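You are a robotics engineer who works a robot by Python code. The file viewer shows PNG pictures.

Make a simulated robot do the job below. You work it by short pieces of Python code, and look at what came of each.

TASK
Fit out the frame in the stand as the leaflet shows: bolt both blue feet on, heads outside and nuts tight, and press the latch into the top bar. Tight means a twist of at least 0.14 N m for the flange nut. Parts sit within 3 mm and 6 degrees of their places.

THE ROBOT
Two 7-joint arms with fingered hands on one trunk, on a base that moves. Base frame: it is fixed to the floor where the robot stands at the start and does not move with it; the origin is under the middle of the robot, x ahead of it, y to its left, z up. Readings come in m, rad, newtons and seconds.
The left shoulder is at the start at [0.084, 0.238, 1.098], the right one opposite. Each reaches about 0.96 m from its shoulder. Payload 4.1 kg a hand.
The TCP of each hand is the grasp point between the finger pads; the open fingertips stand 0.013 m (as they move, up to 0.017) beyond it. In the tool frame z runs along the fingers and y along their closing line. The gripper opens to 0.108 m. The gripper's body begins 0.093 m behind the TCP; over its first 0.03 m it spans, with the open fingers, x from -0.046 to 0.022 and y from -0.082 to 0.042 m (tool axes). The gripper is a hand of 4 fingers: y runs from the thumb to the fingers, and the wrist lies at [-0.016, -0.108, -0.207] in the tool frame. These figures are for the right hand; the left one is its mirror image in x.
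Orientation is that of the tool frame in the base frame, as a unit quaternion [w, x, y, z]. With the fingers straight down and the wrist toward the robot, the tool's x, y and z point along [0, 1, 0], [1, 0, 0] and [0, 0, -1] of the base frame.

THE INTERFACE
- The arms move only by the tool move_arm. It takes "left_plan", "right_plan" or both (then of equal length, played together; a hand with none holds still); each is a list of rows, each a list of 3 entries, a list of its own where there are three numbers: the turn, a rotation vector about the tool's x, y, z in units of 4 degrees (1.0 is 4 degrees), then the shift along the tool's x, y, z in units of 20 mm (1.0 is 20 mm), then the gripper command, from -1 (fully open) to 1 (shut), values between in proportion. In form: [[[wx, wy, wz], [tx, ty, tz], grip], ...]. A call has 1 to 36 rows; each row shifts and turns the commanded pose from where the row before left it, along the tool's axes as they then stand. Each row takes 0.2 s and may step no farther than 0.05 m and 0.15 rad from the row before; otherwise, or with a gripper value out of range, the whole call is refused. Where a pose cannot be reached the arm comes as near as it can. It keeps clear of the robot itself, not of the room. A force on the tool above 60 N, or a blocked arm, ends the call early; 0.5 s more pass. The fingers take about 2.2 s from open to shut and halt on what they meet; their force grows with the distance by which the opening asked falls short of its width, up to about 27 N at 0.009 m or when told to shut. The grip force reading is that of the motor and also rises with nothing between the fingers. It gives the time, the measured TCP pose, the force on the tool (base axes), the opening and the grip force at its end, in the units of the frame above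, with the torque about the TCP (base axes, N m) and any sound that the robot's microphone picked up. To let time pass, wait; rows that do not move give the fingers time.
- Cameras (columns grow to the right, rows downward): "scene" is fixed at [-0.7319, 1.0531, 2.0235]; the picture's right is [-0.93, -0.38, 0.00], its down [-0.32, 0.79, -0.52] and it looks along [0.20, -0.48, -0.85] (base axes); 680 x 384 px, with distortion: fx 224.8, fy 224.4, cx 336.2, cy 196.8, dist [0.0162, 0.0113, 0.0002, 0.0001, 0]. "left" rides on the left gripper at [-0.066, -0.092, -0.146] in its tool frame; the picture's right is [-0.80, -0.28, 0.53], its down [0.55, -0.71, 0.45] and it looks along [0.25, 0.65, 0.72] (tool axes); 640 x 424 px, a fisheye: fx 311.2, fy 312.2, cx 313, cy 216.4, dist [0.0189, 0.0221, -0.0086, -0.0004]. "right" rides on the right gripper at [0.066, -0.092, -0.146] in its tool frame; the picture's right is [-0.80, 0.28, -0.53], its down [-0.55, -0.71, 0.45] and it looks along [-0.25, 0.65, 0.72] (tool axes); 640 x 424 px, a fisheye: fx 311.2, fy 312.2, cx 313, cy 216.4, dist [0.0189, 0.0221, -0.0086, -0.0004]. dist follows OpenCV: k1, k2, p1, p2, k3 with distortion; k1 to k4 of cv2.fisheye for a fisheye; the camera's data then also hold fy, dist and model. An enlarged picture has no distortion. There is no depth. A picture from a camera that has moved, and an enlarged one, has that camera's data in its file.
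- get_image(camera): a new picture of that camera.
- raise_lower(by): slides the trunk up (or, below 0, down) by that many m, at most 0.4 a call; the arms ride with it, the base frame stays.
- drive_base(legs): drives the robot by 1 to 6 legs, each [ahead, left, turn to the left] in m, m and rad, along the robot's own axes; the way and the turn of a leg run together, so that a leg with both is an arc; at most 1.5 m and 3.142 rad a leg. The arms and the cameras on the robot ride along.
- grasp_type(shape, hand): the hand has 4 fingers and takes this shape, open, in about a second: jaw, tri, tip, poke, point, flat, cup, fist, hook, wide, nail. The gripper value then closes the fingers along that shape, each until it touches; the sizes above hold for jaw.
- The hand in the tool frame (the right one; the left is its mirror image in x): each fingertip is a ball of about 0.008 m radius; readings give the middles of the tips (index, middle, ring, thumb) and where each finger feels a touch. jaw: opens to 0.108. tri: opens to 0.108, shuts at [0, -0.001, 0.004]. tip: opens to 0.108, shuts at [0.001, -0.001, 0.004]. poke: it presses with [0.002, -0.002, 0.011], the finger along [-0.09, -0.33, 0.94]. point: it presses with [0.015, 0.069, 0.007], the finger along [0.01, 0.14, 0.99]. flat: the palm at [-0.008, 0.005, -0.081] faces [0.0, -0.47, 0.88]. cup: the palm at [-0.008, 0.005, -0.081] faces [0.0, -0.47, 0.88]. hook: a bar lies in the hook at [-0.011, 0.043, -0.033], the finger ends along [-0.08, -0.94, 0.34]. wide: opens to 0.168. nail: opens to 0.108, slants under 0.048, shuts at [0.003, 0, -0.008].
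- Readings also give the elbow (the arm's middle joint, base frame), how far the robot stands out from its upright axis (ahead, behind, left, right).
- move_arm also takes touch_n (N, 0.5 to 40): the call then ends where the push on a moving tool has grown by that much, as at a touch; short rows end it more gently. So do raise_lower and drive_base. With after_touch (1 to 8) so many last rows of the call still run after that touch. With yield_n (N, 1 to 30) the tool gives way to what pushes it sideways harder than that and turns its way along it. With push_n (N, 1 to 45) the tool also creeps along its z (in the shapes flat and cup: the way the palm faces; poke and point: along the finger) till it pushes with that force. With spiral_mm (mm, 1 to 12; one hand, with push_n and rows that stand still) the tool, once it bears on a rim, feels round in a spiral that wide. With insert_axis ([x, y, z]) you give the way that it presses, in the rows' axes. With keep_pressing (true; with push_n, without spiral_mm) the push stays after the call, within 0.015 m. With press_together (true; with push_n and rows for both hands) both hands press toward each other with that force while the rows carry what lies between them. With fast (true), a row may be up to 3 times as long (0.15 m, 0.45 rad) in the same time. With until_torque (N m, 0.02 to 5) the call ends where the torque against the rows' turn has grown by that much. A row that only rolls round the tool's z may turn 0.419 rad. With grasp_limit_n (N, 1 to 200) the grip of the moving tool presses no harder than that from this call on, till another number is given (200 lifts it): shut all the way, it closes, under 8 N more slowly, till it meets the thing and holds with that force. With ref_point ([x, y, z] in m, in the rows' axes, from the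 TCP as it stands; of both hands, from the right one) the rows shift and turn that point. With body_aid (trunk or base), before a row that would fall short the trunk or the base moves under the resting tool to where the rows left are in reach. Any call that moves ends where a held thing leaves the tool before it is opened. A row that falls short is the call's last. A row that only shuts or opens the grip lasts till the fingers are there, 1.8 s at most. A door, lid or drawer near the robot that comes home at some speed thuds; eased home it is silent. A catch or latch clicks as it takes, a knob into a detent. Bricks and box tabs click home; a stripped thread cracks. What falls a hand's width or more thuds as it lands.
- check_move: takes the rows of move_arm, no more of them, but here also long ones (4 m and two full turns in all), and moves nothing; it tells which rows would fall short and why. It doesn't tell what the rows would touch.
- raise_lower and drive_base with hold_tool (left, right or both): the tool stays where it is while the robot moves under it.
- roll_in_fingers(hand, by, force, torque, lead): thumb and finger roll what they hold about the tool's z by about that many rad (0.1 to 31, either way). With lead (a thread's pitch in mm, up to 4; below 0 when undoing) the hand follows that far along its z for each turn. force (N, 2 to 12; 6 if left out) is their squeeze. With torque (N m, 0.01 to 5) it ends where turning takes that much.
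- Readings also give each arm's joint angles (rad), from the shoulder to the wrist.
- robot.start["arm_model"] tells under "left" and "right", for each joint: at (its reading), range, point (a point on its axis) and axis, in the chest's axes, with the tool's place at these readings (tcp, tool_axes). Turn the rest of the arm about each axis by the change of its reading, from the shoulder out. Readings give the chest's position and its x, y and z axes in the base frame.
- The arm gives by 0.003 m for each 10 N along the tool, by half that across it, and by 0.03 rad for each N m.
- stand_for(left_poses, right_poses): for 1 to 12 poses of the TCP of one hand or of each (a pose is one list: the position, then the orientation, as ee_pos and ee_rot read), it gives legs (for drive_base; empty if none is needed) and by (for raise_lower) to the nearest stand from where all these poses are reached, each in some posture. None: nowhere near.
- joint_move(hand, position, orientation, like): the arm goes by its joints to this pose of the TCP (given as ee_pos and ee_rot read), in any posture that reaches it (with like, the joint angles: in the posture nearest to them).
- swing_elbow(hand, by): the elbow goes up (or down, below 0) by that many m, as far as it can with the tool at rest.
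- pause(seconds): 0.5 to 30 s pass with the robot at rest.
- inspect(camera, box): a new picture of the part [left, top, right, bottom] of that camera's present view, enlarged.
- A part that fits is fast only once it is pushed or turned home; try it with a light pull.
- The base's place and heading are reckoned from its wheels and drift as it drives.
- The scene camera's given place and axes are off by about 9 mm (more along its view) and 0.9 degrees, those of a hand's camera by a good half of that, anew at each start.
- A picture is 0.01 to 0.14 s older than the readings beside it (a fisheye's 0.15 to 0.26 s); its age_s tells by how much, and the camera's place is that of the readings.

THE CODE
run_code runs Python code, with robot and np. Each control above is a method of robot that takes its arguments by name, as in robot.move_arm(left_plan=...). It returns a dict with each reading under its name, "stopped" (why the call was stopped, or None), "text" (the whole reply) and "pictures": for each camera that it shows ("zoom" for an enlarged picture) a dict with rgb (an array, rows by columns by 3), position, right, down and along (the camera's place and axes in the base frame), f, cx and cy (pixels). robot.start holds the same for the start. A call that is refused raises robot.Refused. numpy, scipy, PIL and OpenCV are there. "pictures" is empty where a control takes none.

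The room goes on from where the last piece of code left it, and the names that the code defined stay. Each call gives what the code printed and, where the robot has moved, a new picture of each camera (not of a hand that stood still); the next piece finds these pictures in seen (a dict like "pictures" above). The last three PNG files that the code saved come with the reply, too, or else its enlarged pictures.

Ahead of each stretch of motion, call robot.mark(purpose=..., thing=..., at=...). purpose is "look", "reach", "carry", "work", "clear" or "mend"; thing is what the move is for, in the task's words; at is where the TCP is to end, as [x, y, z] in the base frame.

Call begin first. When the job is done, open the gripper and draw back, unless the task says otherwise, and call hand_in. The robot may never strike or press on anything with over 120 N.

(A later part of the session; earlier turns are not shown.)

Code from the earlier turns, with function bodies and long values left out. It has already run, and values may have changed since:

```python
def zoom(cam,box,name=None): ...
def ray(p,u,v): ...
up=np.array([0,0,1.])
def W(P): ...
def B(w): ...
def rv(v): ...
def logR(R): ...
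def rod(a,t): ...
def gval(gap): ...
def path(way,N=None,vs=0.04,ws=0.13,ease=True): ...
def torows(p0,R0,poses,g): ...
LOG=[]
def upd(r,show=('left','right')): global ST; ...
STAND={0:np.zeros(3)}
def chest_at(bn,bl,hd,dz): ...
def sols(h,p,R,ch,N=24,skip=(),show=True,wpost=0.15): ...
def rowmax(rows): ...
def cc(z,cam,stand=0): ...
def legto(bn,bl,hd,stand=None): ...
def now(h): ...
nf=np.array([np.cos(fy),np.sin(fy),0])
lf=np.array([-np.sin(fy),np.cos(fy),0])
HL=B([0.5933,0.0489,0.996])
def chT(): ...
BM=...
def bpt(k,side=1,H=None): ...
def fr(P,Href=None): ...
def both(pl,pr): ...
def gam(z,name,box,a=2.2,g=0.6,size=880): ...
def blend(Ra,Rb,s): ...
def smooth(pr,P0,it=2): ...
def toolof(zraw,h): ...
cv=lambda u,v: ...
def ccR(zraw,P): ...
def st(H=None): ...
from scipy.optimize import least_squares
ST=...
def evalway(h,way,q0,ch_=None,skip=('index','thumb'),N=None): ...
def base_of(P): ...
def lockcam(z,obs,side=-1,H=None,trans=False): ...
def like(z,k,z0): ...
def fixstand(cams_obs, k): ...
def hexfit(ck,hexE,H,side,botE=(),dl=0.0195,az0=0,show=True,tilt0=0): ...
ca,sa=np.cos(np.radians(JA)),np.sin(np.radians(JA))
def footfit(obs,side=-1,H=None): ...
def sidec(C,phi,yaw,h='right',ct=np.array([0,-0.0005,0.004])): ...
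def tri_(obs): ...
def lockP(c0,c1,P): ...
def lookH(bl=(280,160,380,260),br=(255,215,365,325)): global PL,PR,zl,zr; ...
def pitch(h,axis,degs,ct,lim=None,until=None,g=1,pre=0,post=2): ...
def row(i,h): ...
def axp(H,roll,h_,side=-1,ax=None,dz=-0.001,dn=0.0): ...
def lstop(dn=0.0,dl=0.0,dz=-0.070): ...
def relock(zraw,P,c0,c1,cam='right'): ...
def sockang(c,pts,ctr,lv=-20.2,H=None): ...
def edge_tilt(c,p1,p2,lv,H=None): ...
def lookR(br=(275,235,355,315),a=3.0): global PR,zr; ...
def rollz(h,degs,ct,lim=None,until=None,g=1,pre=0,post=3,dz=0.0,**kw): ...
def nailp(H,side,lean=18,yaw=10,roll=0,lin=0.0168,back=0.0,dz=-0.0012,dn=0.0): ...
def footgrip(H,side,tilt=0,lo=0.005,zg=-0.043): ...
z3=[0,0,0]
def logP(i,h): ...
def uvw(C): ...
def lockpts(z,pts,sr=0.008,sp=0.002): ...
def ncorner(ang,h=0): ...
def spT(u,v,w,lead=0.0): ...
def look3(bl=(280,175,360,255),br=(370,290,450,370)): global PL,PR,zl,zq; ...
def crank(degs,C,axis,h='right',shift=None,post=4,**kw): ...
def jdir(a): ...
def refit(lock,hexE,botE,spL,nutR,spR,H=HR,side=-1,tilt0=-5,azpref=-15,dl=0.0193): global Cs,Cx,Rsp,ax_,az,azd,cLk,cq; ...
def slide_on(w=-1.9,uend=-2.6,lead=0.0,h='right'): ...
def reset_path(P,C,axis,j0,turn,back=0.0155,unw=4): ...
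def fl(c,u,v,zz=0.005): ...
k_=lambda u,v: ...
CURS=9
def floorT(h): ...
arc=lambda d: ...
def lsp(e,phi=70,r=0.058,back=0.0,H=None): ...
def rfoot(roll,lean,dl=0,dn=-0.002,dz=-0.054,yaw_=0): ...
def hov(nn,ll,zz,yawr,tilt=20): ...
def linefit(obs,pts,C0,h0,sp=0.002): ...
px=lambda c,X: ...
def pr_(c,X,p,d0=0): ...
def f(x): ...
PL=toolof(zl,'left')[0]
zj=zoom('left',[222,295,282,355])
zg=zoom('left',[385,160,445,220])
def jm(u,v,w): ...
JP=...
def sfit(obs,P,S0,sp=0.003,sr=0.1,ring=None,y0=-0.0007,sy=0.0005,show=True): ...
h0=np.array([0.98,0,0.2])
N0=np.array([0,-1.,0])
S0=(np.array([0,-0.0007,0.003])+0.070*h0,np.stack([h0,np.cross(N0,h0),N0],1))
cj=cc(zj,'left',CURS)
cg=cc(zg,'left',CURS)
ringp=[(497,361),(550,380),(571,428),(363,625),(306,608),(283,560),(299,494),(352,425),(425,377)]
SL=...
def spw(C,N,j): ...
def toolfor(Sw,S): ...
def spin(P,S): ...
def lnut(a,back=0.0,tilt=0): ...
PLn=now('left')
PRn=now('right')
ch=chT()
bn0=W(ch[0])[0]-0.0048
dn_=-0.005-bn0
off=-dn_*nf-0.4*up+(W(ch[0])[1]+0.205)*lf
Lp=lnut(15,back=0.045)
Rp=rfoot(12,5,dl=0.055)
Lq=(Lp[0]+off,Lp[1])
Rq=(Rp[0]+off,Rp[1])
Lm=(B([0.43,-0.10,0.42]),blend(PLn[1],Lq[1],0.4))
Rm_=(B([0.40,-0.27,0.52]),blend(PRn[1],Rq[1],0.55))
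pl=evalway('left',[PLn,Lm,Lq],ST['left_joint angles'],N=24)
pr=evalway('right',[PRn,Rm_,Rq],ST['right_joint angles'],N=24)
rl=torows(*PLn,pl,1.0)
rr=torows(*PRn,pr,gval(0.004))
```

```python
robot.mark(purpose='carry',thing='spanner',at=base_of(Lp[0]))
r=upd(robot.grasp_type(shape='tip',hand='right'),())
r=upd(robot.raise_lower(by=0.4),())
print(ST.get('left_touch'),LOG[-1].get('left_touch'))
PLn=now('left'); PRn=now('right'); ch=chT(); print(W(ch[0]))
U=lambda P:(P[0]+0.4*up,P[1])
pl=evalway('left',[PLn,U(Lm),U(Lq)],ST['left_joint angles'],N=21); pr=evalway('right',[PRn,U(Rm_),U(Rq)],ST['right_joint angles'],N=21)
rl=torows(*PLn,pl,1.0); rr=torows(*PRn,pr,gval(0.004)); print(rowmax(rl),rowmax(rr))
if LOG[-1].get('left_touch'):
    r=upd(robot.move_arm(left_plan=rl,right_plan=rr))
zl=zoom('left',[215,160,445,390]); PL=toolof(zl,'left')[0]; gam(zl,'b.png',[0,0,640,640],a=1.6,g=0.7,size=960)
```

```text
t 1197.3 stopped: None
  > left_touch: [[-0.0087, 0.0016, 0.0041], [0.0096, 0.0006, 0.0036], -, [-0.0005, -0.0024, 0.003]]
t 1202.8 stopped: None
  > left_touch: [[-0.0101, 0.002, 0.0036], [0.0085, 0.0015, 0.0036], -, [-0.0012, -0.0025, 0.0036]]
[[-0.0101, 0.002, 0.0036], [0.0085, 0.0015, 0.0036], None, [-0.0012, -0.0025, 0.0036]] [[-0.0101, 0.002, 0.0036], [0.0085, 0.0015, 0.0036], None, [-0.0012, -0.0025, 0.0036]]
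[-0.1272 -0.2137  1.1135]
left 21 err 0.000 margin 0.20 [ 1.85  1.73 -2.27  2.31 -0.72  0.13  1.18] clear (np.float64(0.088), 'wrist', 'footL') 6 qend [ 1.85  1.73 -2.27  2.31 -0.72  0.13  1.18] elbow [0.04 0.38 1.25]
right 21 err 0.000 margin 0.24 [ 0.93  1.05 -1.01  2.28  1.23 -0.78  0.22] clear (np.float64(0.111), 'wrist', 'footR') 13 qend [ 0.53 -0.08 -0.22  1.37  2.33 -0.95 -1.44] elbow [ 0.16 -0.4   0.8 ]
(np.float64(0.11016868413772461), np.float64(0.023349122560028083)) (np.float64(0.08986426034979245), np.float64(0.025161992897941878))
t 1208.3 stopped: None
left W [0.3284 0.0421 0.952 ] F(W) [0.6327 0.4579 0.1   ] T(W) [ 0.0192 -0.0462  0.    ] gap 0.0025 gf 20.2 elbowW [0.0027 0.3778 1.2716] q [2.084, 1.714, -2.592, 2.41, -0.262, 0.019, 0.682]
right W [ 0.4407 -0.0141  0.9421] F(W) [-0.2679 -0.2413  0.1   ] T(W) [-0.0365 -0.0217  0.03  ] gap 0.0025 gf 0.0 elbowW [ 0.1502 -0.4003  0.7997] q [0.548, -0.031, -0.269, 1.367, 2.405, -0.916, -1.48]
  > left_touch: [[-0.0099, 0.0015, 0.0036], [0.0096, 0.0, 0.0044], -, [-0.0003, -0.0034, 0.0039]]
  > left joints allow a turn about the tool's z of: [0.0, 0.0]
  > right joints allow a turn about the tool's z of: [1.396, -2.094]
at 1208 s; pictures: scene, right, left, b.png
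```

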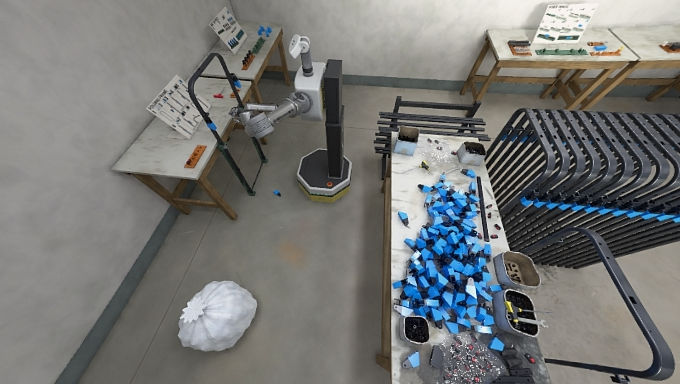

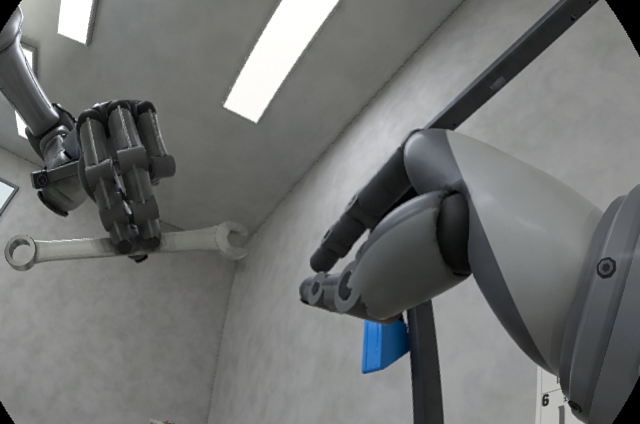

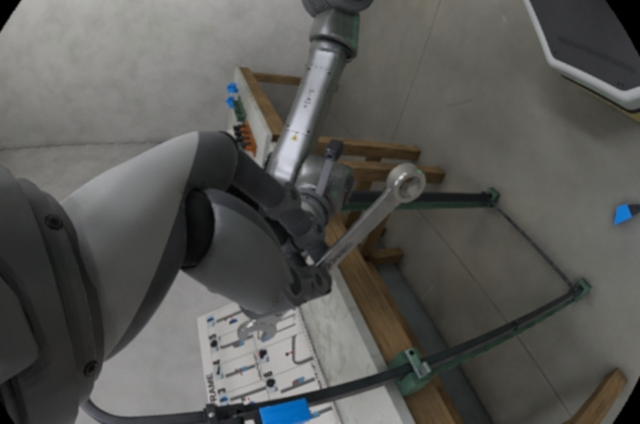

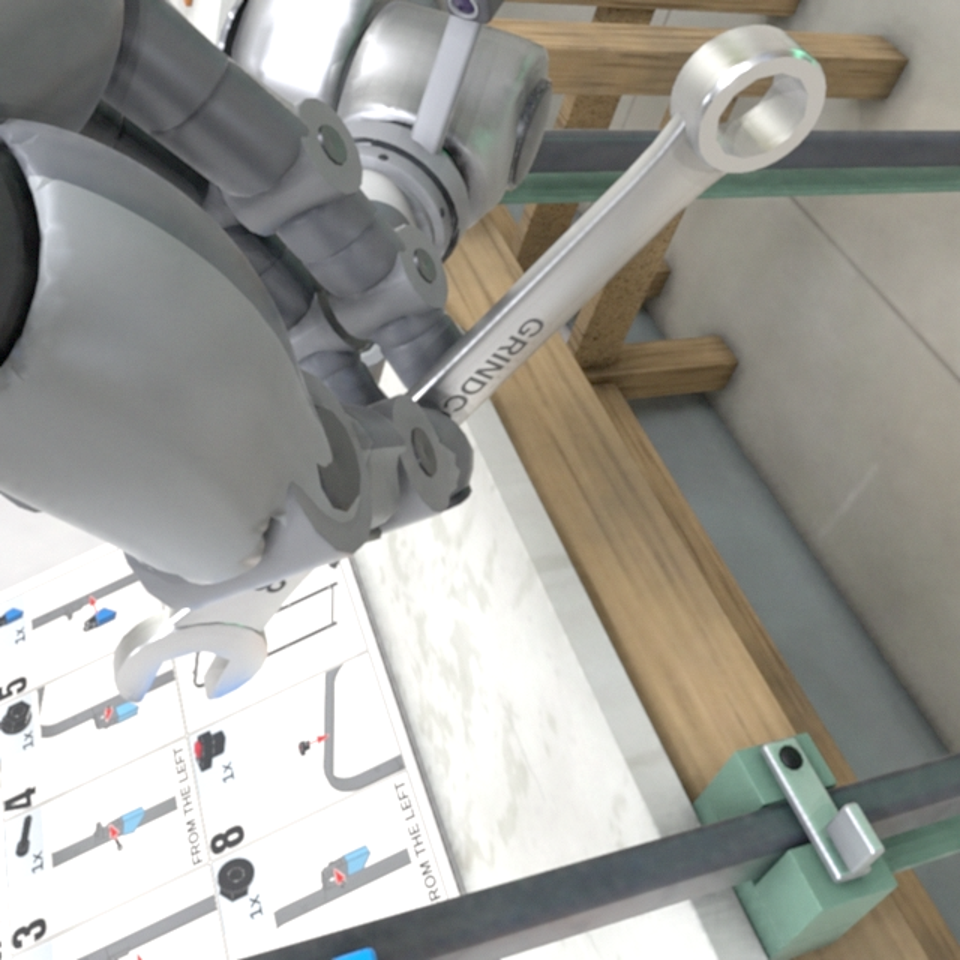

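```python
PLn=now('left'); ch=chT(); print(W(PLn[0]),W(U(Lq)[0]),np.degrees(logR(PLn[1].T@Lq[1])).round(1))
o=sols('left',*PLn,ch,N=60,show=False,wpost=0.02)
for t in sorted(o,key=lambda t:t[2][2]): print('   ',t[0].round(2),'m %.2f'%t[1],t[2].round(2))
```

```text
[0.354  0.0272 0.9523] [0.3539 0.0247 0.9505] [-0.1 -0.   0.2]
    [ 0.3   0.8   0.2   2.21 -1.7   1.5   1.91] m 0.31 [0.07 0.3  0.87]
    [ 0.29  1.33 -0.17  2.21 -1.49  0.89  1.92] m 0.31 [0.03 0.39 1.03]
    [ 0.55  1.63 -0.63  2.23 -1.29  0.53  1.81] m 0.29 [0.03 0.4  1.15]
    [ 0.83  1.71 -1.    2.25 -1.19  0.4   1.72] m 0.27 [0.03 0.4  1.19]
    [ 1.16  1.74 -1.41  2.27 -1.1   0.31  1.61] m 0.25 [0.03 0.39 1.21]
    [ 1.57  1.74 -1.91  2.28 -0.95  0.22  1.44] m 0.23 [0.04 0.38 1.24]
    [-1.12  2.11  0.71  2.28 -0.31  0.1   0.84] m 0.03 [0.03 0.37 1.26]
    [-1.04  2.1   0.67  2.46  0.66 -0.09 -0.1 ] m 0.05 [0.02 0.37 1.26]
    [ 2.03  1.71 -2.52  2.37 -0.37  0.05  0.8 ] m 0.04 [0.04 0.37 1.27]
    [-1.    2.12  0.57  2.37  0.14  0.02  0.4 ] m 0.14 [0.03 0.36 1.27]
    [ 2.14 -0.04  2.36  2.24 -1.25 -1.91  2.71] m 0.09 [ 0.28 -0.14  1.29]
    [-0.58  2.38  0.45  2.3  -2.8  -0.1  -2.54] m 0.06 [0.06 0.3  1.36]
at 1208 s; pictures: none, as the robot has not moved
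```

```python
r=upd(robot.swing_elbow(hand='left',by=-0.17),('left',))
```

```text
t 1211.1 stopped: None
left W [0.3277 0.0434 0.9516] F(W) [ 0.2907 -0.0741 -1.    ] T(W) [ 0.0315  0.0023 -0.02  ] gap 0.003 gf 19.9 elbowW [-0.0093  0.4029  1.1489] q [0.525, 1.637, -0.611, 2.246, -1.297, 0.524, 1.826]
  > left_touch: [[-0.0097, 0.0023, 0.0028], [0.0081, 0.0, 0.0025], -, [-0.0015, -0.0023, 0.0031]]
  > left hand out of reach, approached as far as the arm can: row 1
at 1211 s; pictures: scene
```

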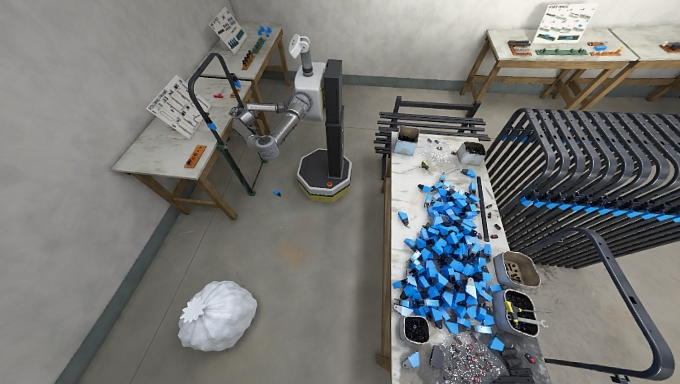

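```python
leg=legto(-0.005,-0.205,0); print(leg)
r=upd(robot.drive_base(legs=[leg]))
STAND[10]=STAND[9].copy() if isinstance(STAND,dict) else None
print(type(STAND),STAND[9])
```

```text
[0.12632601936869772, 0.009952936264068521, 4.900759994347359e-05]
t 1213.1 stopped: None
left W [0.4518 0.055  0.9531] F(W) [ 0.2679  0.2413 -0.8   ] T(W) [ 0.0266 -0.0171  0.03  ] gap 0.003 gf 19.5 elbowW [0.1117 0.417  1.1521] q [0.527, 1.637, -0.613, 2.248, -1.297, 0.522, 1.826]
right W [0.5646 0.0017 0.943 ] F(W) [-0.2432 -0.1444 -0.4   ] T(W) [-0.0293 -0.0338 -0.01  ] gap 0.0025 gf 0.0 elbowW [ 0.2742 -0.3885  0.8025] q [0.55, -0.031, -0.272, 1.358, 2.423, -0.92, -1.494]
  > left_touch: [[-0.0099, 0.0021, 0.0024], [0.0091, 0.0002, 0.003], -, [-0.0008, -0.0031, 0.0033]]
<class 'dict'> [ 0.0237 -0.0004 -0.0295]
at 1213 s; pictures: scene, right, left
```

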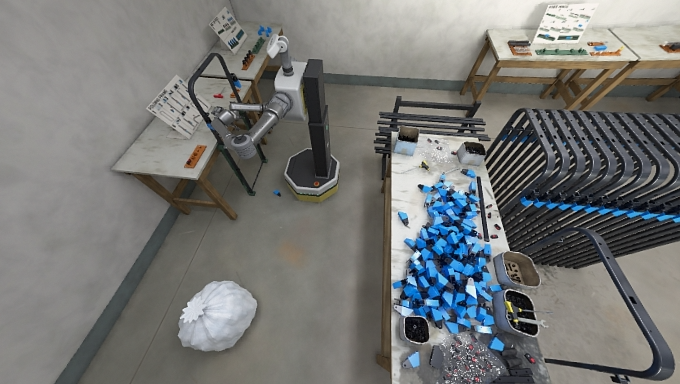

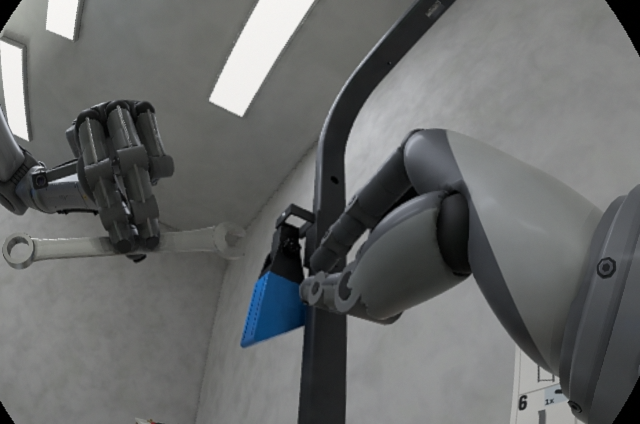

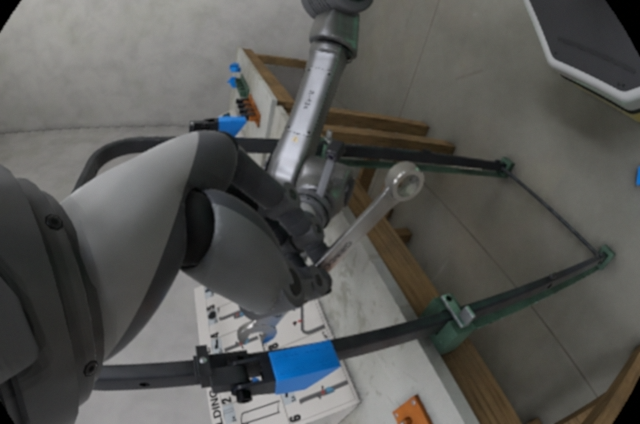

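```python
CURS=10
print(BM)
zr=zoom('right',[245,190,335,280]); PR=toolof(zr,'right')[0]; gam(zr,'a.png',[0,0,640,640],a=2.6,g=0.6,size=960)
zl=zoom('left',[185,310,285,410]); PL=toolof(zl,'left')[0]; gam(zl,'b.png',[0,0,640,640],a=2.2,g=0.6,size=960)
cr=ccR(zr,PR); cl=cc(zl,'left',CURS)
for k in BM: print(k,px(cr,[bpt(k,1,HL)])[0],px(cl,[bpt(k,1,HL)])[0])
```

```text
{'hole': (0, 8.15, 0), 'a': (-11.4, -0.9, 31.6), 'c': (16.3, -1.0, 31.6), 'b': (-11.6, -29.2, 31.6), 'ab': (-11.6, -0.9, 22.3), 'bb': (-11.6, -29.2, 22.3), 'db': (12.8, -29.2, 22.3), 'kb': (9.1, 7.9, 23.3), 'kf': (-9.1, 7.9, 23.1), 'sh': (33, -14, -5.1), 'lh': (33, -14.4, -34.4), 'stb': (36.6, -14.8, 35.3), 'stfi': (12.8, -31.9, 35.3), 'stfo': (12.7, -14.5, 35.4), 'sbfi': (12.8, -31.9, -14.4), 'holei': (0, -8.15, 0), 'kfi': (-9.1, -7.9, 23.1)}
hole [394. 732.] [565. 644.]
a [370. 334.] [236. 584.]
c [642. 447.] [243. 694.]
b [530. 159.] [229. 312.]
ab [355. 419.] [335. 560.]
bb [519. 247.] [320. 294.]
db [776. 359.] [321. 401.]
kb [516. 540.] [330. 737.]
kf [335. 470.] [332. 665.]
sh [865. 802.] [567. 553.]
lh [ 857. 1134.] [801. 493.]
stb [915. 421.] [209. 645.]
stfi [800. 222.] [200. 403.]
stfo [690. 324.] [201. 558.]
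sbfi [773. 729.] [634. 314.]
holei [488. 648.] [546. 488.]
kfi [421. 382.] [323. 503.]
at 1213 s; pictures: a.png, b.png
```

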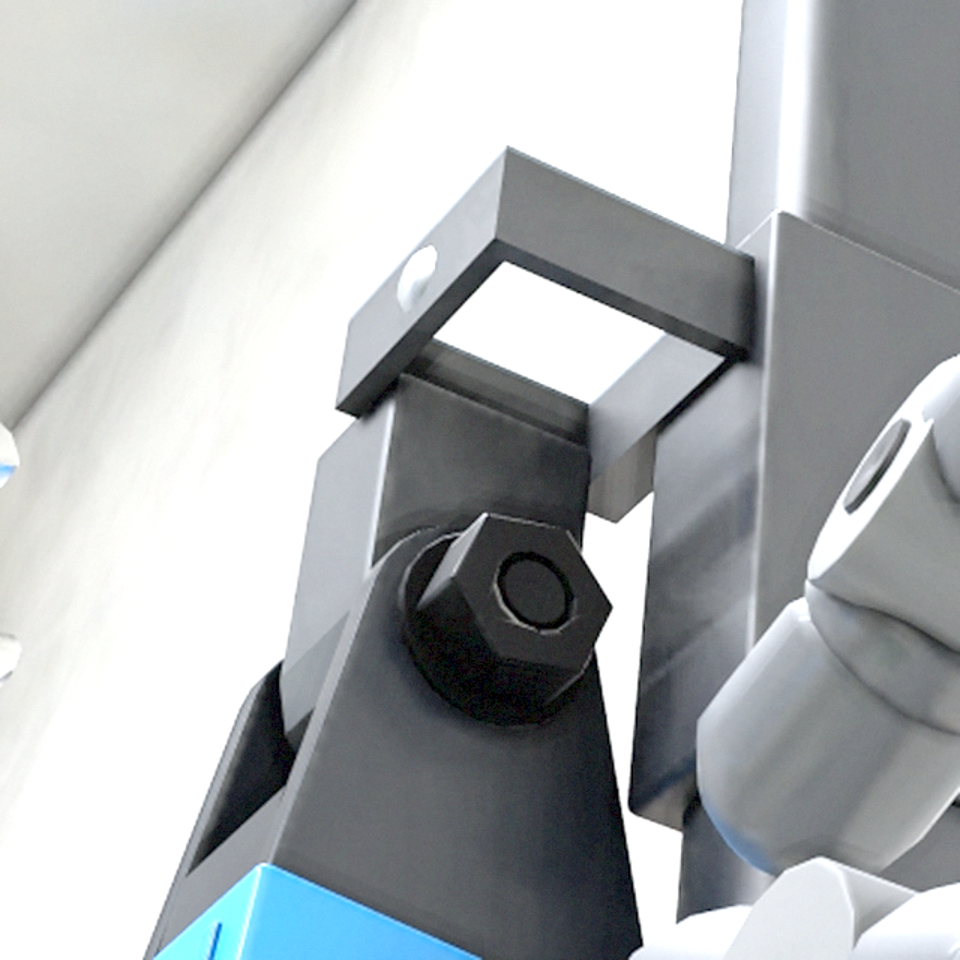

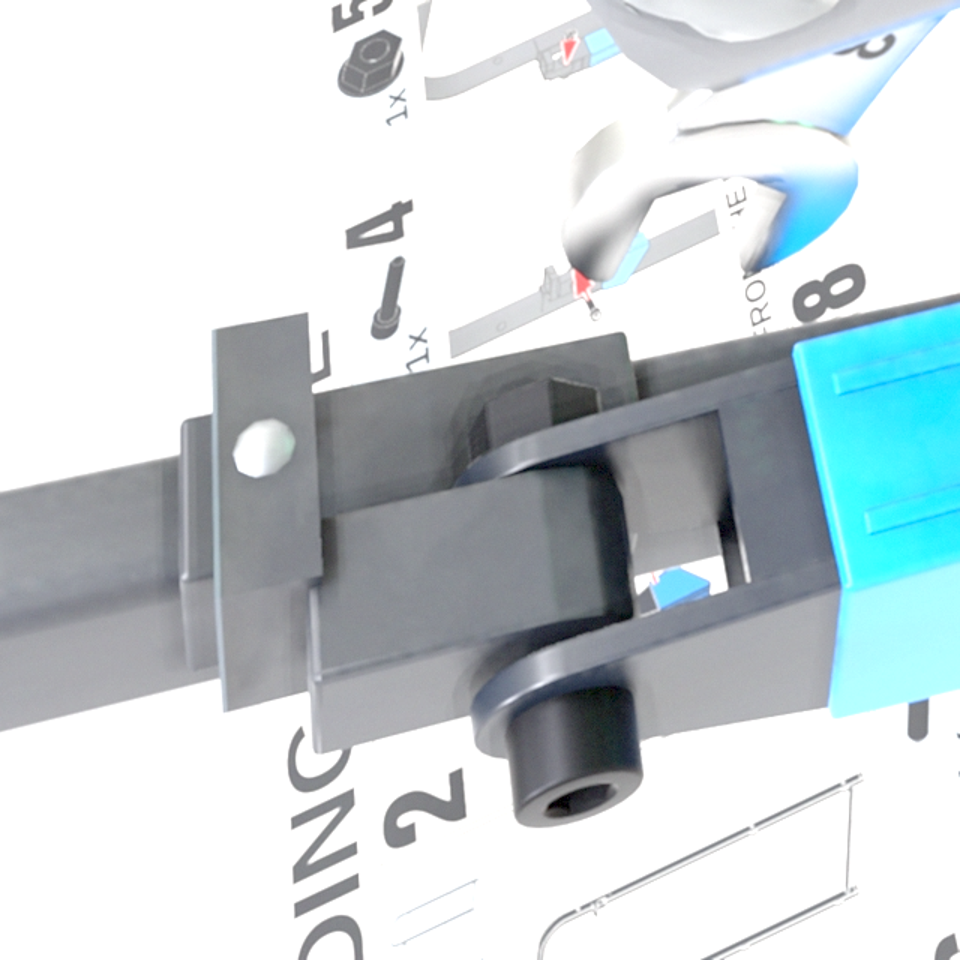

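```python
oR={'b':(508,147),'bb':(497,240),'a':(349,324),'ab':(335,408),'db':(748,353),'stfi':(779,212),'kfi':(399,374),'kf':(318,462)}
oL={'b':(213,329),'bb':(307,313),'a':(219,591),'ab':(321,576),'c':(224,711),'kf':(316,680),'kb':(316,752),'stfi':(183,421),'stfo':(183,578),'sbfi':(625,334)}
crk=lockcam(cr,oR,1,HL); clk=lockcam(cl,oL,1,HL)
hexE=[(486,514),(567,531),(612,606),(581,671),(499,659),(452,580)]
Cx,ax_,azd=hexfit(crk,hexE,HL,1,dl=0.0196)
for nm,c_,o_ in (('right',cr,oR),('left',cl,oL)):
    A=np.zeros((3,3));b=np.zeros(3)
    for k,p in o_.items():
        o,d=ray(c_,*cv(*p)); M_=np.eye(3)-np.outer(d,d); A+=M_; b+=M_@(bpt(k,1,HL)-o)
    print(nm,'shift only',(W(np.linalg.solve(A,b))*1000).round(1))
Snew=fixstand([(cr,[(bpt(k,1,HL),p,1) for k,p in oR.items()]),(cl,[(bpt(k,1,HL),p,1) for k,p in oL.items()])],10)
```

```text
res [0.25 0.2  0.14 0.15 0.5  0.12 0.13 0.3 ] rot [-0.08  0.06 -0.1 ] shift [ 1.  -1.  -0.5]
res [0.19 0.3  0.89 0.15 0.29 0.22 0.38 0.26 0.3  0.61] rot [-0.12  0.23 -0.37] shift [-0.6  0.8 -0.5]
hex end [  0.  -19.3  -1.6] tilt about n -0.5, about up -0.2, corner at 12.0 res 1.3
right shift only [ 1.3 -1.7 -1.4]
left shift only [-2.2 -0.4 -1.6]
fix [-6.9 -1.4  0. ] -0.97 res [3.  1.8 2.3 2.5 2.5 3.2 1.9 2.5 4.6 4.5 3.9 3.9 4.6 3.9 3.5 4.6 4.6 4.7]
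at 1213 s; pictures: none, as the robot has not moved
```

```python
zj=zoom('left',[226,298,286,358]); gam(zj,'a.png',[0,0,640,640],a=1.2,g=1.0,size=960)
zj2=zoom('right',[200,210,260,270]); gam(zj2,'b.png',[0,0,640,640],a=1.8,g=1.3,size=960)
zg=zoom('left',[375,150,435,210]); gam(zg,'c.png',[0,0,640,640],a=1.3,g=0.9,size=960)
```

```text
at 1213 s; pictures: a.png, b.png, c.png
```

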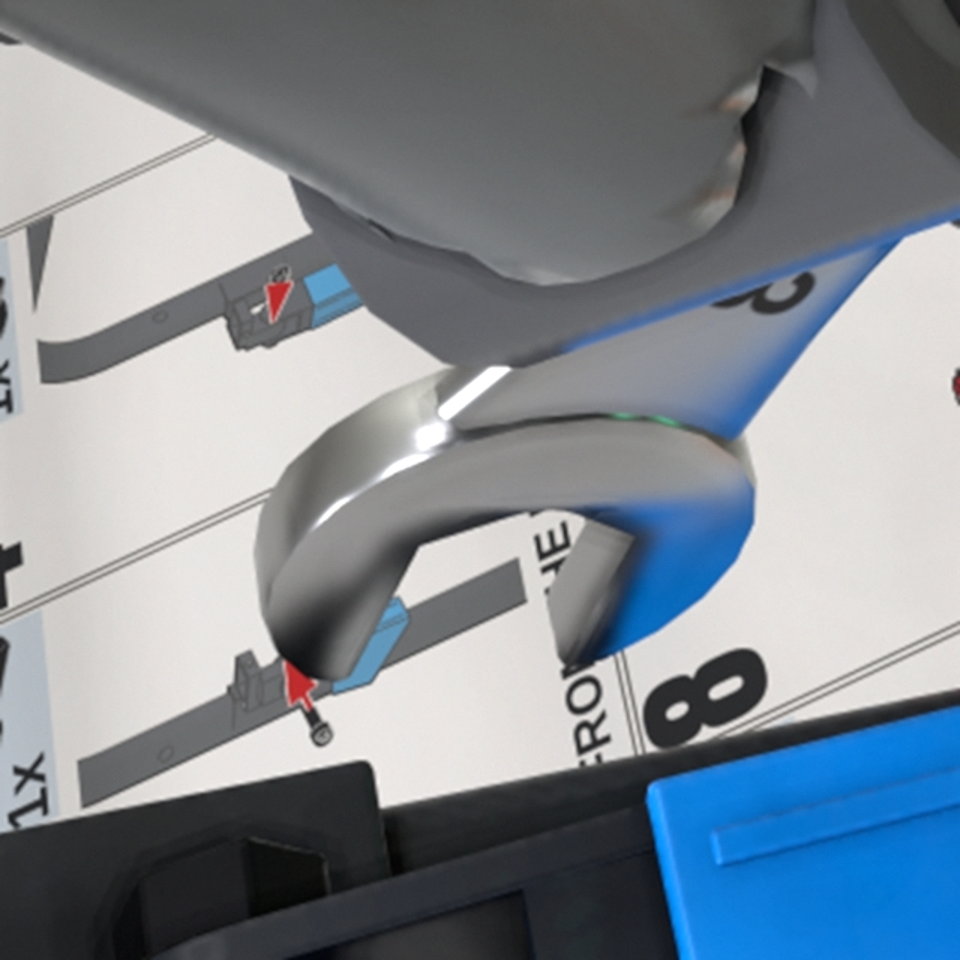

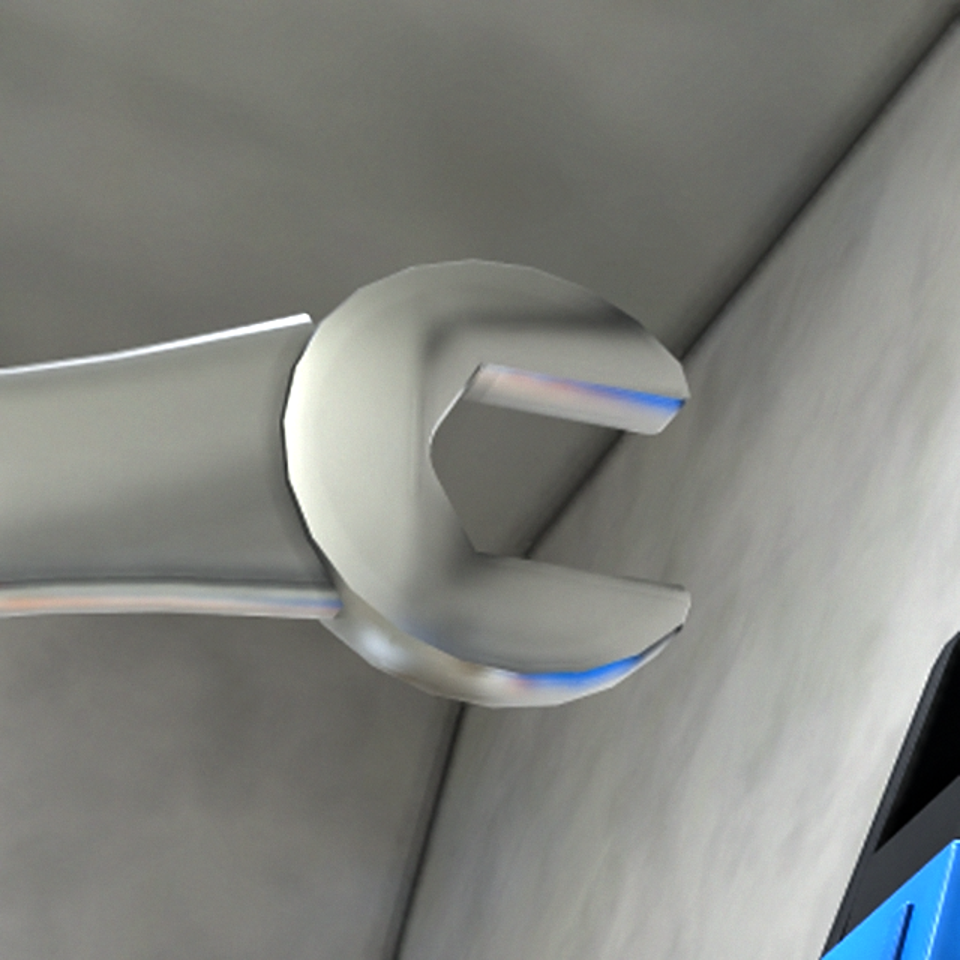

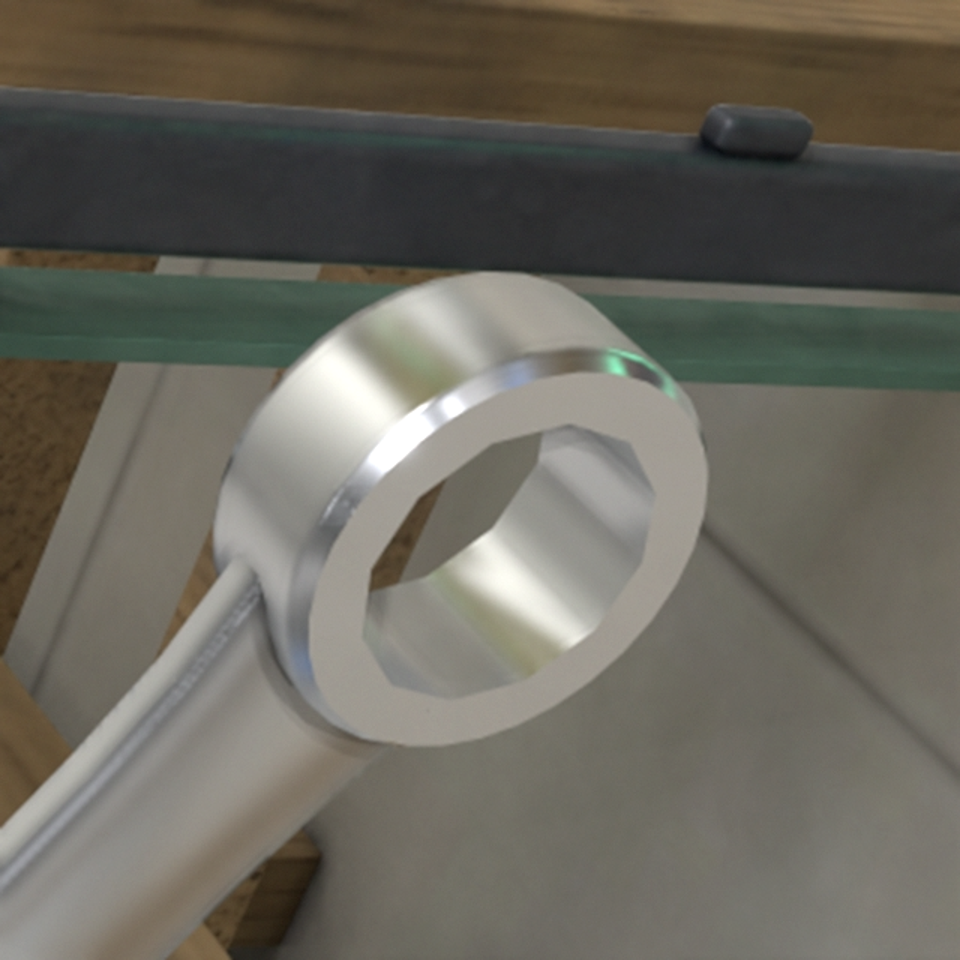

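```python
def lockPose(P,c0,ck):
    M0=np.stack([c0[a] for a in ('right','down','along')],1); M1=np.stack([ck[a] for a in ('right','down','along')],1); Rm=M1@M0.T
    return ck['position']+Rm@(P[0]-c0['position']),Rm@P[1]
PLk=lockPose(PL,cl,clk); PRk=lockPose(PR,cr,crk); print((W(PLk[0]-PL[0])*1000).round(1),(W(PRk[0]-PR[0])*1000).round(1))
cj=like(cc(zj,'left',CURS),clk,cl); cg=like(cc(zg,'left',CURS),clk,cl); cj2=like(ccR(zj2,PR),crk,cr)
ringp=[(571,424),(630,440),(654,493),(643,565),(598,628),(528,680),(450,700),(391,684),(362,636),(371,568),(420,498),(492,444)]
oj=[(cj,(347,678),JP['mt']),(cj,(418,547),JP['mh']),(cj,(636,535),JP['ph']),(cj,(570,664),JP['pt'])]
oj2=[(cj2,(689,398),JP['mtf']),(cj2,(483,364),JP['mhf']),(cj2,(477,553),JP['phf']),(cj2,(686,587),JP['ptf'])]
S1=sfit(oj,PLk,SL,ring=(cg,ringp)); S2=sfit(oj+oj2,PLk,SL,ring=(cg,ringp))
```

```text
[-1.7 -0.1 -1.1] [ 1.4 -1.1 -0.8]
res [0.12 0.2  0.12 0.15] [-0.2  0.5 -0.8  0.3 -0.   0.1 -0.4 -0.1  0.1  0.4 -0.4 -0.1 -0.3] dL 0.3 
seat [67.8 -8.3 21.6] h [ 0.967 -0.103  0.234] N [-0.084 -0.992 -0.091] pinch on spanner [-70.6  -1.7  -0.2]
res [0.01 0.01 0.4  0.34 0.26 0.06 0.26 0.38] [ 0.1  0.6 -0.9  0.2  0.1  0.3 -0.1 -0.1  0.   0.4 -0.3  0.2  0.8] dL 1.9 
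seat [69.1 -7.5 23. ] h [ 0.966 -0.097  0.24 ] N [-0.078 -0.993 -0.087] pinch on spanner [-72.1  -2.2   0.4]
at 1213 s; pictures: none, as the robot has not moved
```

```python
SL=((S1[0]+S2[0])/2,blend(S1[1],S2[1],0.5)); ch=chT()
Lt=lnut(42,back=0.020,tilt=3); Rt_=rfoot(12,5,dl=0.007,dn=0.001)
pl=evalway('left',[PLk,Lt],ST['left_joint angles'],N=7); pr=evalway('right',[PRk,Rt_],ST['right_joint angles'],N=7)
print(both(pl,pr),fr(Lt[0],HL),fr(Rt_[0],HL))
for P in pl: print(fr(spin(P,SL)[0],HL),end='')
rl=torows(*PLk,pl,1.0); rr=torows(*PRk,pr,gval(0.004)); print(rowmax(rl),rowmax(rr))
print(robot.check_move(left_plan=rl,right_plan=rr)['text'])
for L in LOG:
    if 'left_still pressing with' in L: print(L['t'],L['left_still pressing with'],L['left_force'],L['left_finger_gap'],L.get('left_touch'),L['stopped'])
```

```text
left 7 err 0.000 margin 0.27 [ 0.5   1.6  -0.63  2.24 -1.42  0.43  1.8 ] clear (np.float64(0.06), 'fist', 'footL') 6 qend [ 0.32  1.45 -0.55  2.2  -1.89  0.19  1.78] elbow [0.15 0.41 1.07]
right 7 err 0.000 margin 0.27 [ 0.61 -0.13 -0.23  1.22  2.36 -0.95 -1.54] clear (np.float64(0.024), 'fist', 'legL') 6 qend [ 0.61 -0.13 -0.23  1.22  2.36 -0.95 -1.54] elbow [ 0.3  -0.36  0.82]
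(np.float64(0.055), 'index', 'thumb', 6) [-59.7 -14.1 -75.4] [  1.2 -26.5 -53.9]
[-46.3 -13.1 -15. ][-40.9 -13.7 -14. ][-34.8 -14.4 -14.1][-29.1 -15.1 -14.4][-23.9 -15.8 -15.2][-20.3 -16.5 -15.6][-16.8 -16.9 -17. ](np.float64(0.08900869008867107), np.float64(0.011041285763017881)) (np.float64(0.0004540783295517662), np.float64(0.007646953086089508))
every row is in reach
left fingertips at the last pose, as now bent (base frame): [[0.482, 0.175, 0.91], [0.487, 0.176, 0.929], [0.422, 0.17, 0.969], [0.48, 0.19, 0.92]]
right fingertips at the last pose, as now bent (base frame): [[0.54, 0.19, 0.953], [0.561, 0.14, 0.932], [0.58, 0.136, 0.923], [0.536, 0.19, 0.932]]
711.4 12 [-3.4, 11.5, 0.2] 0.0064 [[-0.0018, 0.0053, 0.0109], None, None, [0.0, -0.0059, 0.0067]] None
717.4 12 [-3.6, 12.1, -0.9] 0.0056 [[-0.0004, 0.0048, 0.0102], None, None, [-0.0008, -0.0062, 0.0072]] None
723.1 12 [-4.9, 12.7, 0.2] 0.0046 [[-0.0008, 0.0047, 0.0099], None, None, [0.0001, -0.0069, 0.007]] None
727.4 12 [-4.3, 11.4, -0.2] 0.0066 [[-0.0023, 0.004, 0.0094], None, None, [-0.0001, -0.007, 0.0063]] None
738.2 12 [-3.5, 12.4, -0.1] 0.0063 [[-0.0009, 0.0038, 0.0104], None, None, [-0.0006, -0.0083, 0.0067]] None
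742.4 12 [-4.2, 12.4, -1.0] 0.0061 [[-0.0024, 0.0038, 0.0093], None, None, [0.0004, -0.0064, 0.0068]] None
779.0 15 [-3.9, 15.2, 2.5] 0.006 [[-0.0045, 0.0063, 0.0095], None, None, None] None
785.9 15 [-4.8, 14.6, 0.0] 0.0059 [[-0.0042, 0.0058, 0.0101], None, None, [-0.0038, -0.0064, 0.0095]] None
788.7 15 [-3.0, 14.5, -0.1] 0.006 [[-0.0038, 0.0051, 0.0089], None, None, [-0.0043, -0.0071, 0.0085]] stopped in row 5 (right hand): the force on the tool changed by as much as was asked; the commanded pose now lies on the row's line, as far along as the tool got
794.5 15 [-4.5, 14.5, -0.6] 0.0048 [[-0.0049, 0.0063, 0.0096], None, None, [-0.0039, -0.0095, 0.011]] stopped in row 5 (right hand): the force on the tool changed by as much as was asked; the commanded pose now lies on the row's line, as far along as the tool got
803.3 15 [-4.6, 15.0, -0.4] 0.0045 [[-0.0052, 0.0063, 0.0111], None, None, [-0.0035, -0.009, 0.0104]] None
820.7 15 [-3.0, 15.5, -0.6] 0.0033 [[-0.005, 0.0052, 0.0104], None, None, [-0.0036, -0.0086, 0.0089]] None
825.6 15 [-3.7, 14.5, -0.2] 0.0047 [[-0.0039, 0.0057, 0.0109], None, None, [-0.0035, -0.0088, 0.009]] None
827.0 15 [-4.0, 15.4, -0.4] 0.0049 [[-0.0046, 0.005, 0.0103], None, None, [-0.0046, -0.0075, 0.0112]] None
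833.0 15 [-5.0, 14.6, -0.1] 0.0041 [[-0.004, 0.0045, 0.0094], None, None, [-0.0043, -0.0072, 0.0087]] None
836.0 15 [-4.3, 14.5, -0.4] 0.005 [[-0.0042, 0.0043, 0.0088], None, None, [-0.0038, -0.0087, 0.0105]] None
845.5 15 [-4.6, 14.6, -0.6] 0.0047 [[-0.0038, 0.0038, 0.0101], None, None, [-0.0041, -0.0088, 0.0092]] None
852.2 15 [-5.2, 15.3, -0.1] 0.0047 [[-0.0047, 0.004, 0.01], None, None, [-0.0032, -0.0093, 0.0104]] None
854.2 15 [-5.2, 15.3, -0.5] 0.0047 [[-0.0051, 0.004, 0.0099], None, None, [-0.0038, -0.0089, 0.01]] None
860.7 15 [-4.2, 14.7, -0.2] 0.0047 [[-0.004, 0.0043, 0.0088], None, None, [-0.0048, -0.0088, 0.0104]] None
867.0 15 [-5.1, 14.7, -0.7] 0.0047 [[-0.0041, 0.0053, 0.0096], None, None, [-0.0047, -0.0089, 0.0098]] None
873.1 15 [-4.6, 14.7, -0.4] 0.0048 [[-0.0042, 0.0056, 0.0103], None, None, [-0.004, -0.0085, 0.0099]] None
882.4 15 [-5.0, 14.5, -0.2] 0.0048 [[-0.004, 0.0055, 0.0091], None, None, [-0.0041, -0.0088, 0.0104]] None
892.0 15 [-4.6, 15.1, -0.2] 0.0048 [[-0.0042, 0.0049, 0.0098], None, None, [-0.004, -0.0091, 0.0102]] None
901.6 15 [-4.4, 15.3, -0.9] 0.0042 [[-0.0041, 0.005, 0.0099], None, None, [-0.004, -0.0107, 0.0101]] None
903.6 15 [-4.4, 15.3, -0.7] 0.0042 [[-0.004, 0.0054, 0.0098], None, None, [-0.0045, -0.0096, 0.0101]] None
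909.8 15 [-4.4, 15.5, 0.2] 0.0042 [[-0.0034, 0.0042, 0.01], None, None, [-0.0043, -0.0097, 0.0102]] None
924.6 15 [-4.4, 15.2, 0.0] 0.0043 [[-0.0037, 0.0053, 0.0113], None, None, [-0.0035, -0.01, 0.0101]] None
931.9 15 [-5.1, 14.2, -0.4] 0.0043 [[-0.0036, 0.005, 0.0111], None, None, [-0.0036, -0.0102, 0.0099]] None
939.0 15 [-5.1, 14.2, -0.3] 0.0042 [[-0.0053, 0.0057, 0.0115], None, None, [-0.004, -0.0123, 0.0119]] None
940.0 15 [-5.2, 15.0, 0.2] 0.0049 [[-0.0048, 0.0068, 0.0118], None, None, [-0.0034, -0.0118, 0.0126]] None
949.7 14 [-5.0, 13.3, 1.6] 0.0058 [[-0.0048, 0.0048, 0.0097], None, None, [-0.0052, -0.0092, 0.0101]] None
958.4 9 [-2.5, 9.8, -0.8] 0.0045 [[-0.0052, 0.0058, 0.012], None, None, [-0.0043, -0.0091, 0.01]] None
961.1 9 [-2.5, 9.0, 0.2] 0.0038 [[-0.0052, 0.0074, 0.0122], None, None, [-0.004, -0.0132, 0.0132]] None
963.9 9 [-3.1, 8.9, 0.0] 0.0038 [[-0.0047, 0.0082, 0.0118], None, None, [-0.0042, -0.0129, 0.0128]] None
971.1 9 [-3.7, 8.2, -0.4] 0.0038 [[-0.0051, 0.0077, 0.0113], None, None, [-0.0037, -0.0137, 0.0128]] None
1065.5 9 [-2.8, 7.6, -1.0] 0.0055 [[-0.0037, 0.0103, 0.0126], None, None, None] None
1070.1 9 [-3.3, 9.4, -2.4] 0.0042 [[-0.004, 0.0119, 0.0139], None, None, None] None
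1076.9 24 [-5.1, 22.3, 0.6] 0.0057 [[-0.0054, 0.0094, 0.0121], None, None, [-0.0048, -0.0109, 0.012]] None
1080.9 24 [-6.9, 21.8, -4.1] 0.0062 [[-0.0037, 0.0114, 0.0128], None, None, None] None
1087.9 24 [-6.5, 23.1, -6.3] 0.0043 [[-0.004, 0.0126, 0.0124], None, None, None] None
1092.6 24 [-8.1, 23.6, -5.5] 0.0042 [[-0.0034, 0.012, 0.0127], None, None, None] None
1099.1 24 [-5.8, 22.7, -4.6] 0.0053 [[-0.0028, 0.0126, 0.0123], None, None, None] None
1102.2 24 [-2.7, 24.1, -6.3] 0.0068 [[-0.0039, 0.0116, 0.0132], None, None, None] None
1109.2 24 [-4.3, 23.3, -5.3] 0.0046 [[-0.0044, 0.0115, 0.0128], None, None, None] stopped in row 9 (right hand): the force on the tool changed by as much as was asked; the commanded pose now lies on the row's line, as far along as the tool got
1115.7 24 [-2.8, 22.8, -1.3] 0.0022 [[-0.0035, 0.0128, 0.0138], None, None, None] None
1120.2 24 [-5.5, 23.2, 1.6] 0.0058 [[-0.0039, 0.0124, 0.0127], None, None, None] None
1121.8 32 [-7.1, 32.3, 0.8] 0.0034 [[-0.0038, 0.0118, 0.0128], None, None, [-0.0042, -0.0138, 0.0133]] None
at 1213 s; pictures: scene
```

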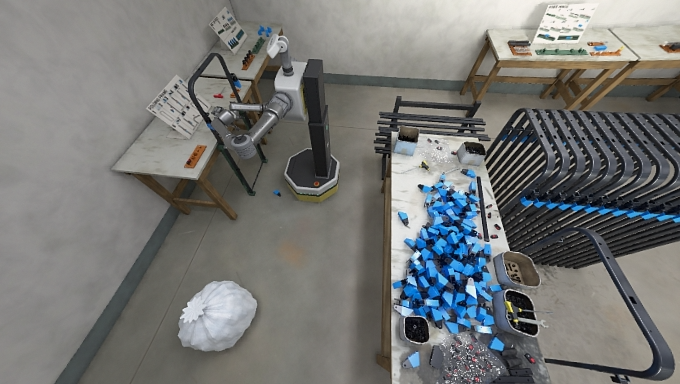

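```python
Lt=lnut(42,back=0.020,tilt=2); Lt=(Lt[0]-0.0012*lf,Lt[1]); Lw=lnut(30,back=0.036,tilt=1); Lw=(Lw[0]-0.002*lf,Lw[1])
pl=smooth(path([PLk,Lw,Lt],N=8),PLk,1); pr=smooth(path([PRk,Rt_],N=8),PRk,1)
for P in pl: print(fr(spin(P,SL)[0],HL),end='')
robot.mark(purpose='work',thing='left flange nut',at=base_of(Lt[0]))
r=upd(robot.move_arm(left_plan=torows(*PLk,pl,1.0),right_plan=torows(*PRk,pr,gval(0.004))))
r=upd(robot.move_arm(right_plan=[[z3,z3,gval(0.004)]]*10,push_n=28,keep_pressing=True),('right',))
def lookL(br=(262,175,362,275),bl=(200,280,300,380)):
    global zl,zr,PL,PR,cl,cr
    zr=zoom('right',br); zr=zoom('right',br); PR=toolof(zr,'right')[0]; gam(zr,'a.png',[0,0,640,640],a=2.2,g=0.6,size=960)
    zl=zoom('left',bl); PL=toolof(zl,'left')[0]; gam(zl,'b.png',[0,0,640,640],a=1.6,g=0.6,size=960)
    cr=ccR(zr,PR); cl=cc(zl,'left',CURS); st(HL)
lookL()
```

```text
[-47.7 -13.7 -15.8][-44.  -15.1 -16.2][-39.9 -16.7 -17.6][-35.9 -18.1 -19. ][-31.2 -18.9 -19.4][-25.6 -18.9 -18.5][-20.9 -18.6 -17. ][-16.8 -18.4 -16.7]t 1215.9 stopped: None
left W [0.5097 0.0548 0.9214] F(W) [ 0.4807 -0.9481 -0.3   ] T(W) [-0.0048  0.0219 -0.03  ] gap 0.0027 gf 20.2 elbowW [0.1144 0.4176 1.076 ] q [0.328, 1.463, -0.555, 2.211, -1.946, 0.169, 1.862]
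right W [0.571  0.0457 0.9417] F(W) [ 0.1197 -0.3401  0.    ] T(W) [-0.0144  0.0243 -0.02  ] gap 0.0025 gf 0.2 elbowW [ 0.3068 -0.3792  0.829 ] q [0.67, -0.023, -0.398, 1.187, 2.635, -0.892, -1.693]
  > left_touch: [[-0.0102, 0.0021, 0.0028], [0.0105, 0.0003, 0.003], -, [-0.0005, -0.003, 0.0032]]
  > left joints allow a turn about the tool's z of: [3.491, -1.92]
  > right joints allow a turn about the tool's z of: [1.396, -2.094]
t 1218.5 stopped: None
right W [0.5724 0.056  0.9454] F(W) [  0.7715 -27.3376   2.4   ] T(W) [ 0.2278 -0.0374  0.11  ] gap 0.0073 gf 8.3 elbowW [ 0.3112 -0.362   0.8348] q [0.688, -0.059, -0.379, 1.143, 2.62, -0.906, -1.703]
  > left_touch: [[-0.0098, 0.0016, 0.0023], [0.0103, 0.0003, 0.0029], -, [-0.0014, -0.003, 0.003]]
  > right_touch: [[0.0035, 0.0061, 0.0093], -, -, [0.0037, -0.0046, 0.0069]]
  > right joints allow a turn about the tool's z of: [1.396, -1.92]
left [-58.7 -19.7 -74.3] gap 0.0029 gf 20.2 F [-0.55 -0.47 -1.8 ] T [ 0.01  0.03 -0.01] touch [[-0.0098, 0.0016, 0.0023], [0.0103, 0.0003, 0.0029], None, [-0.0014, -0.003, 0.003]]
right [  3.4 -16.  -50.6] gap 0.0073 gf 8.3 F [  0.17 -27.35   2.4 ] T [ 0.23 -0.04  0.11] touch [[0.0035, 0.0061, 0.0093], None, None, [0.0037, -0.0046, 0.0069]]
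at 1220 s; pictures: scene, right, left, a.png, b.png
```

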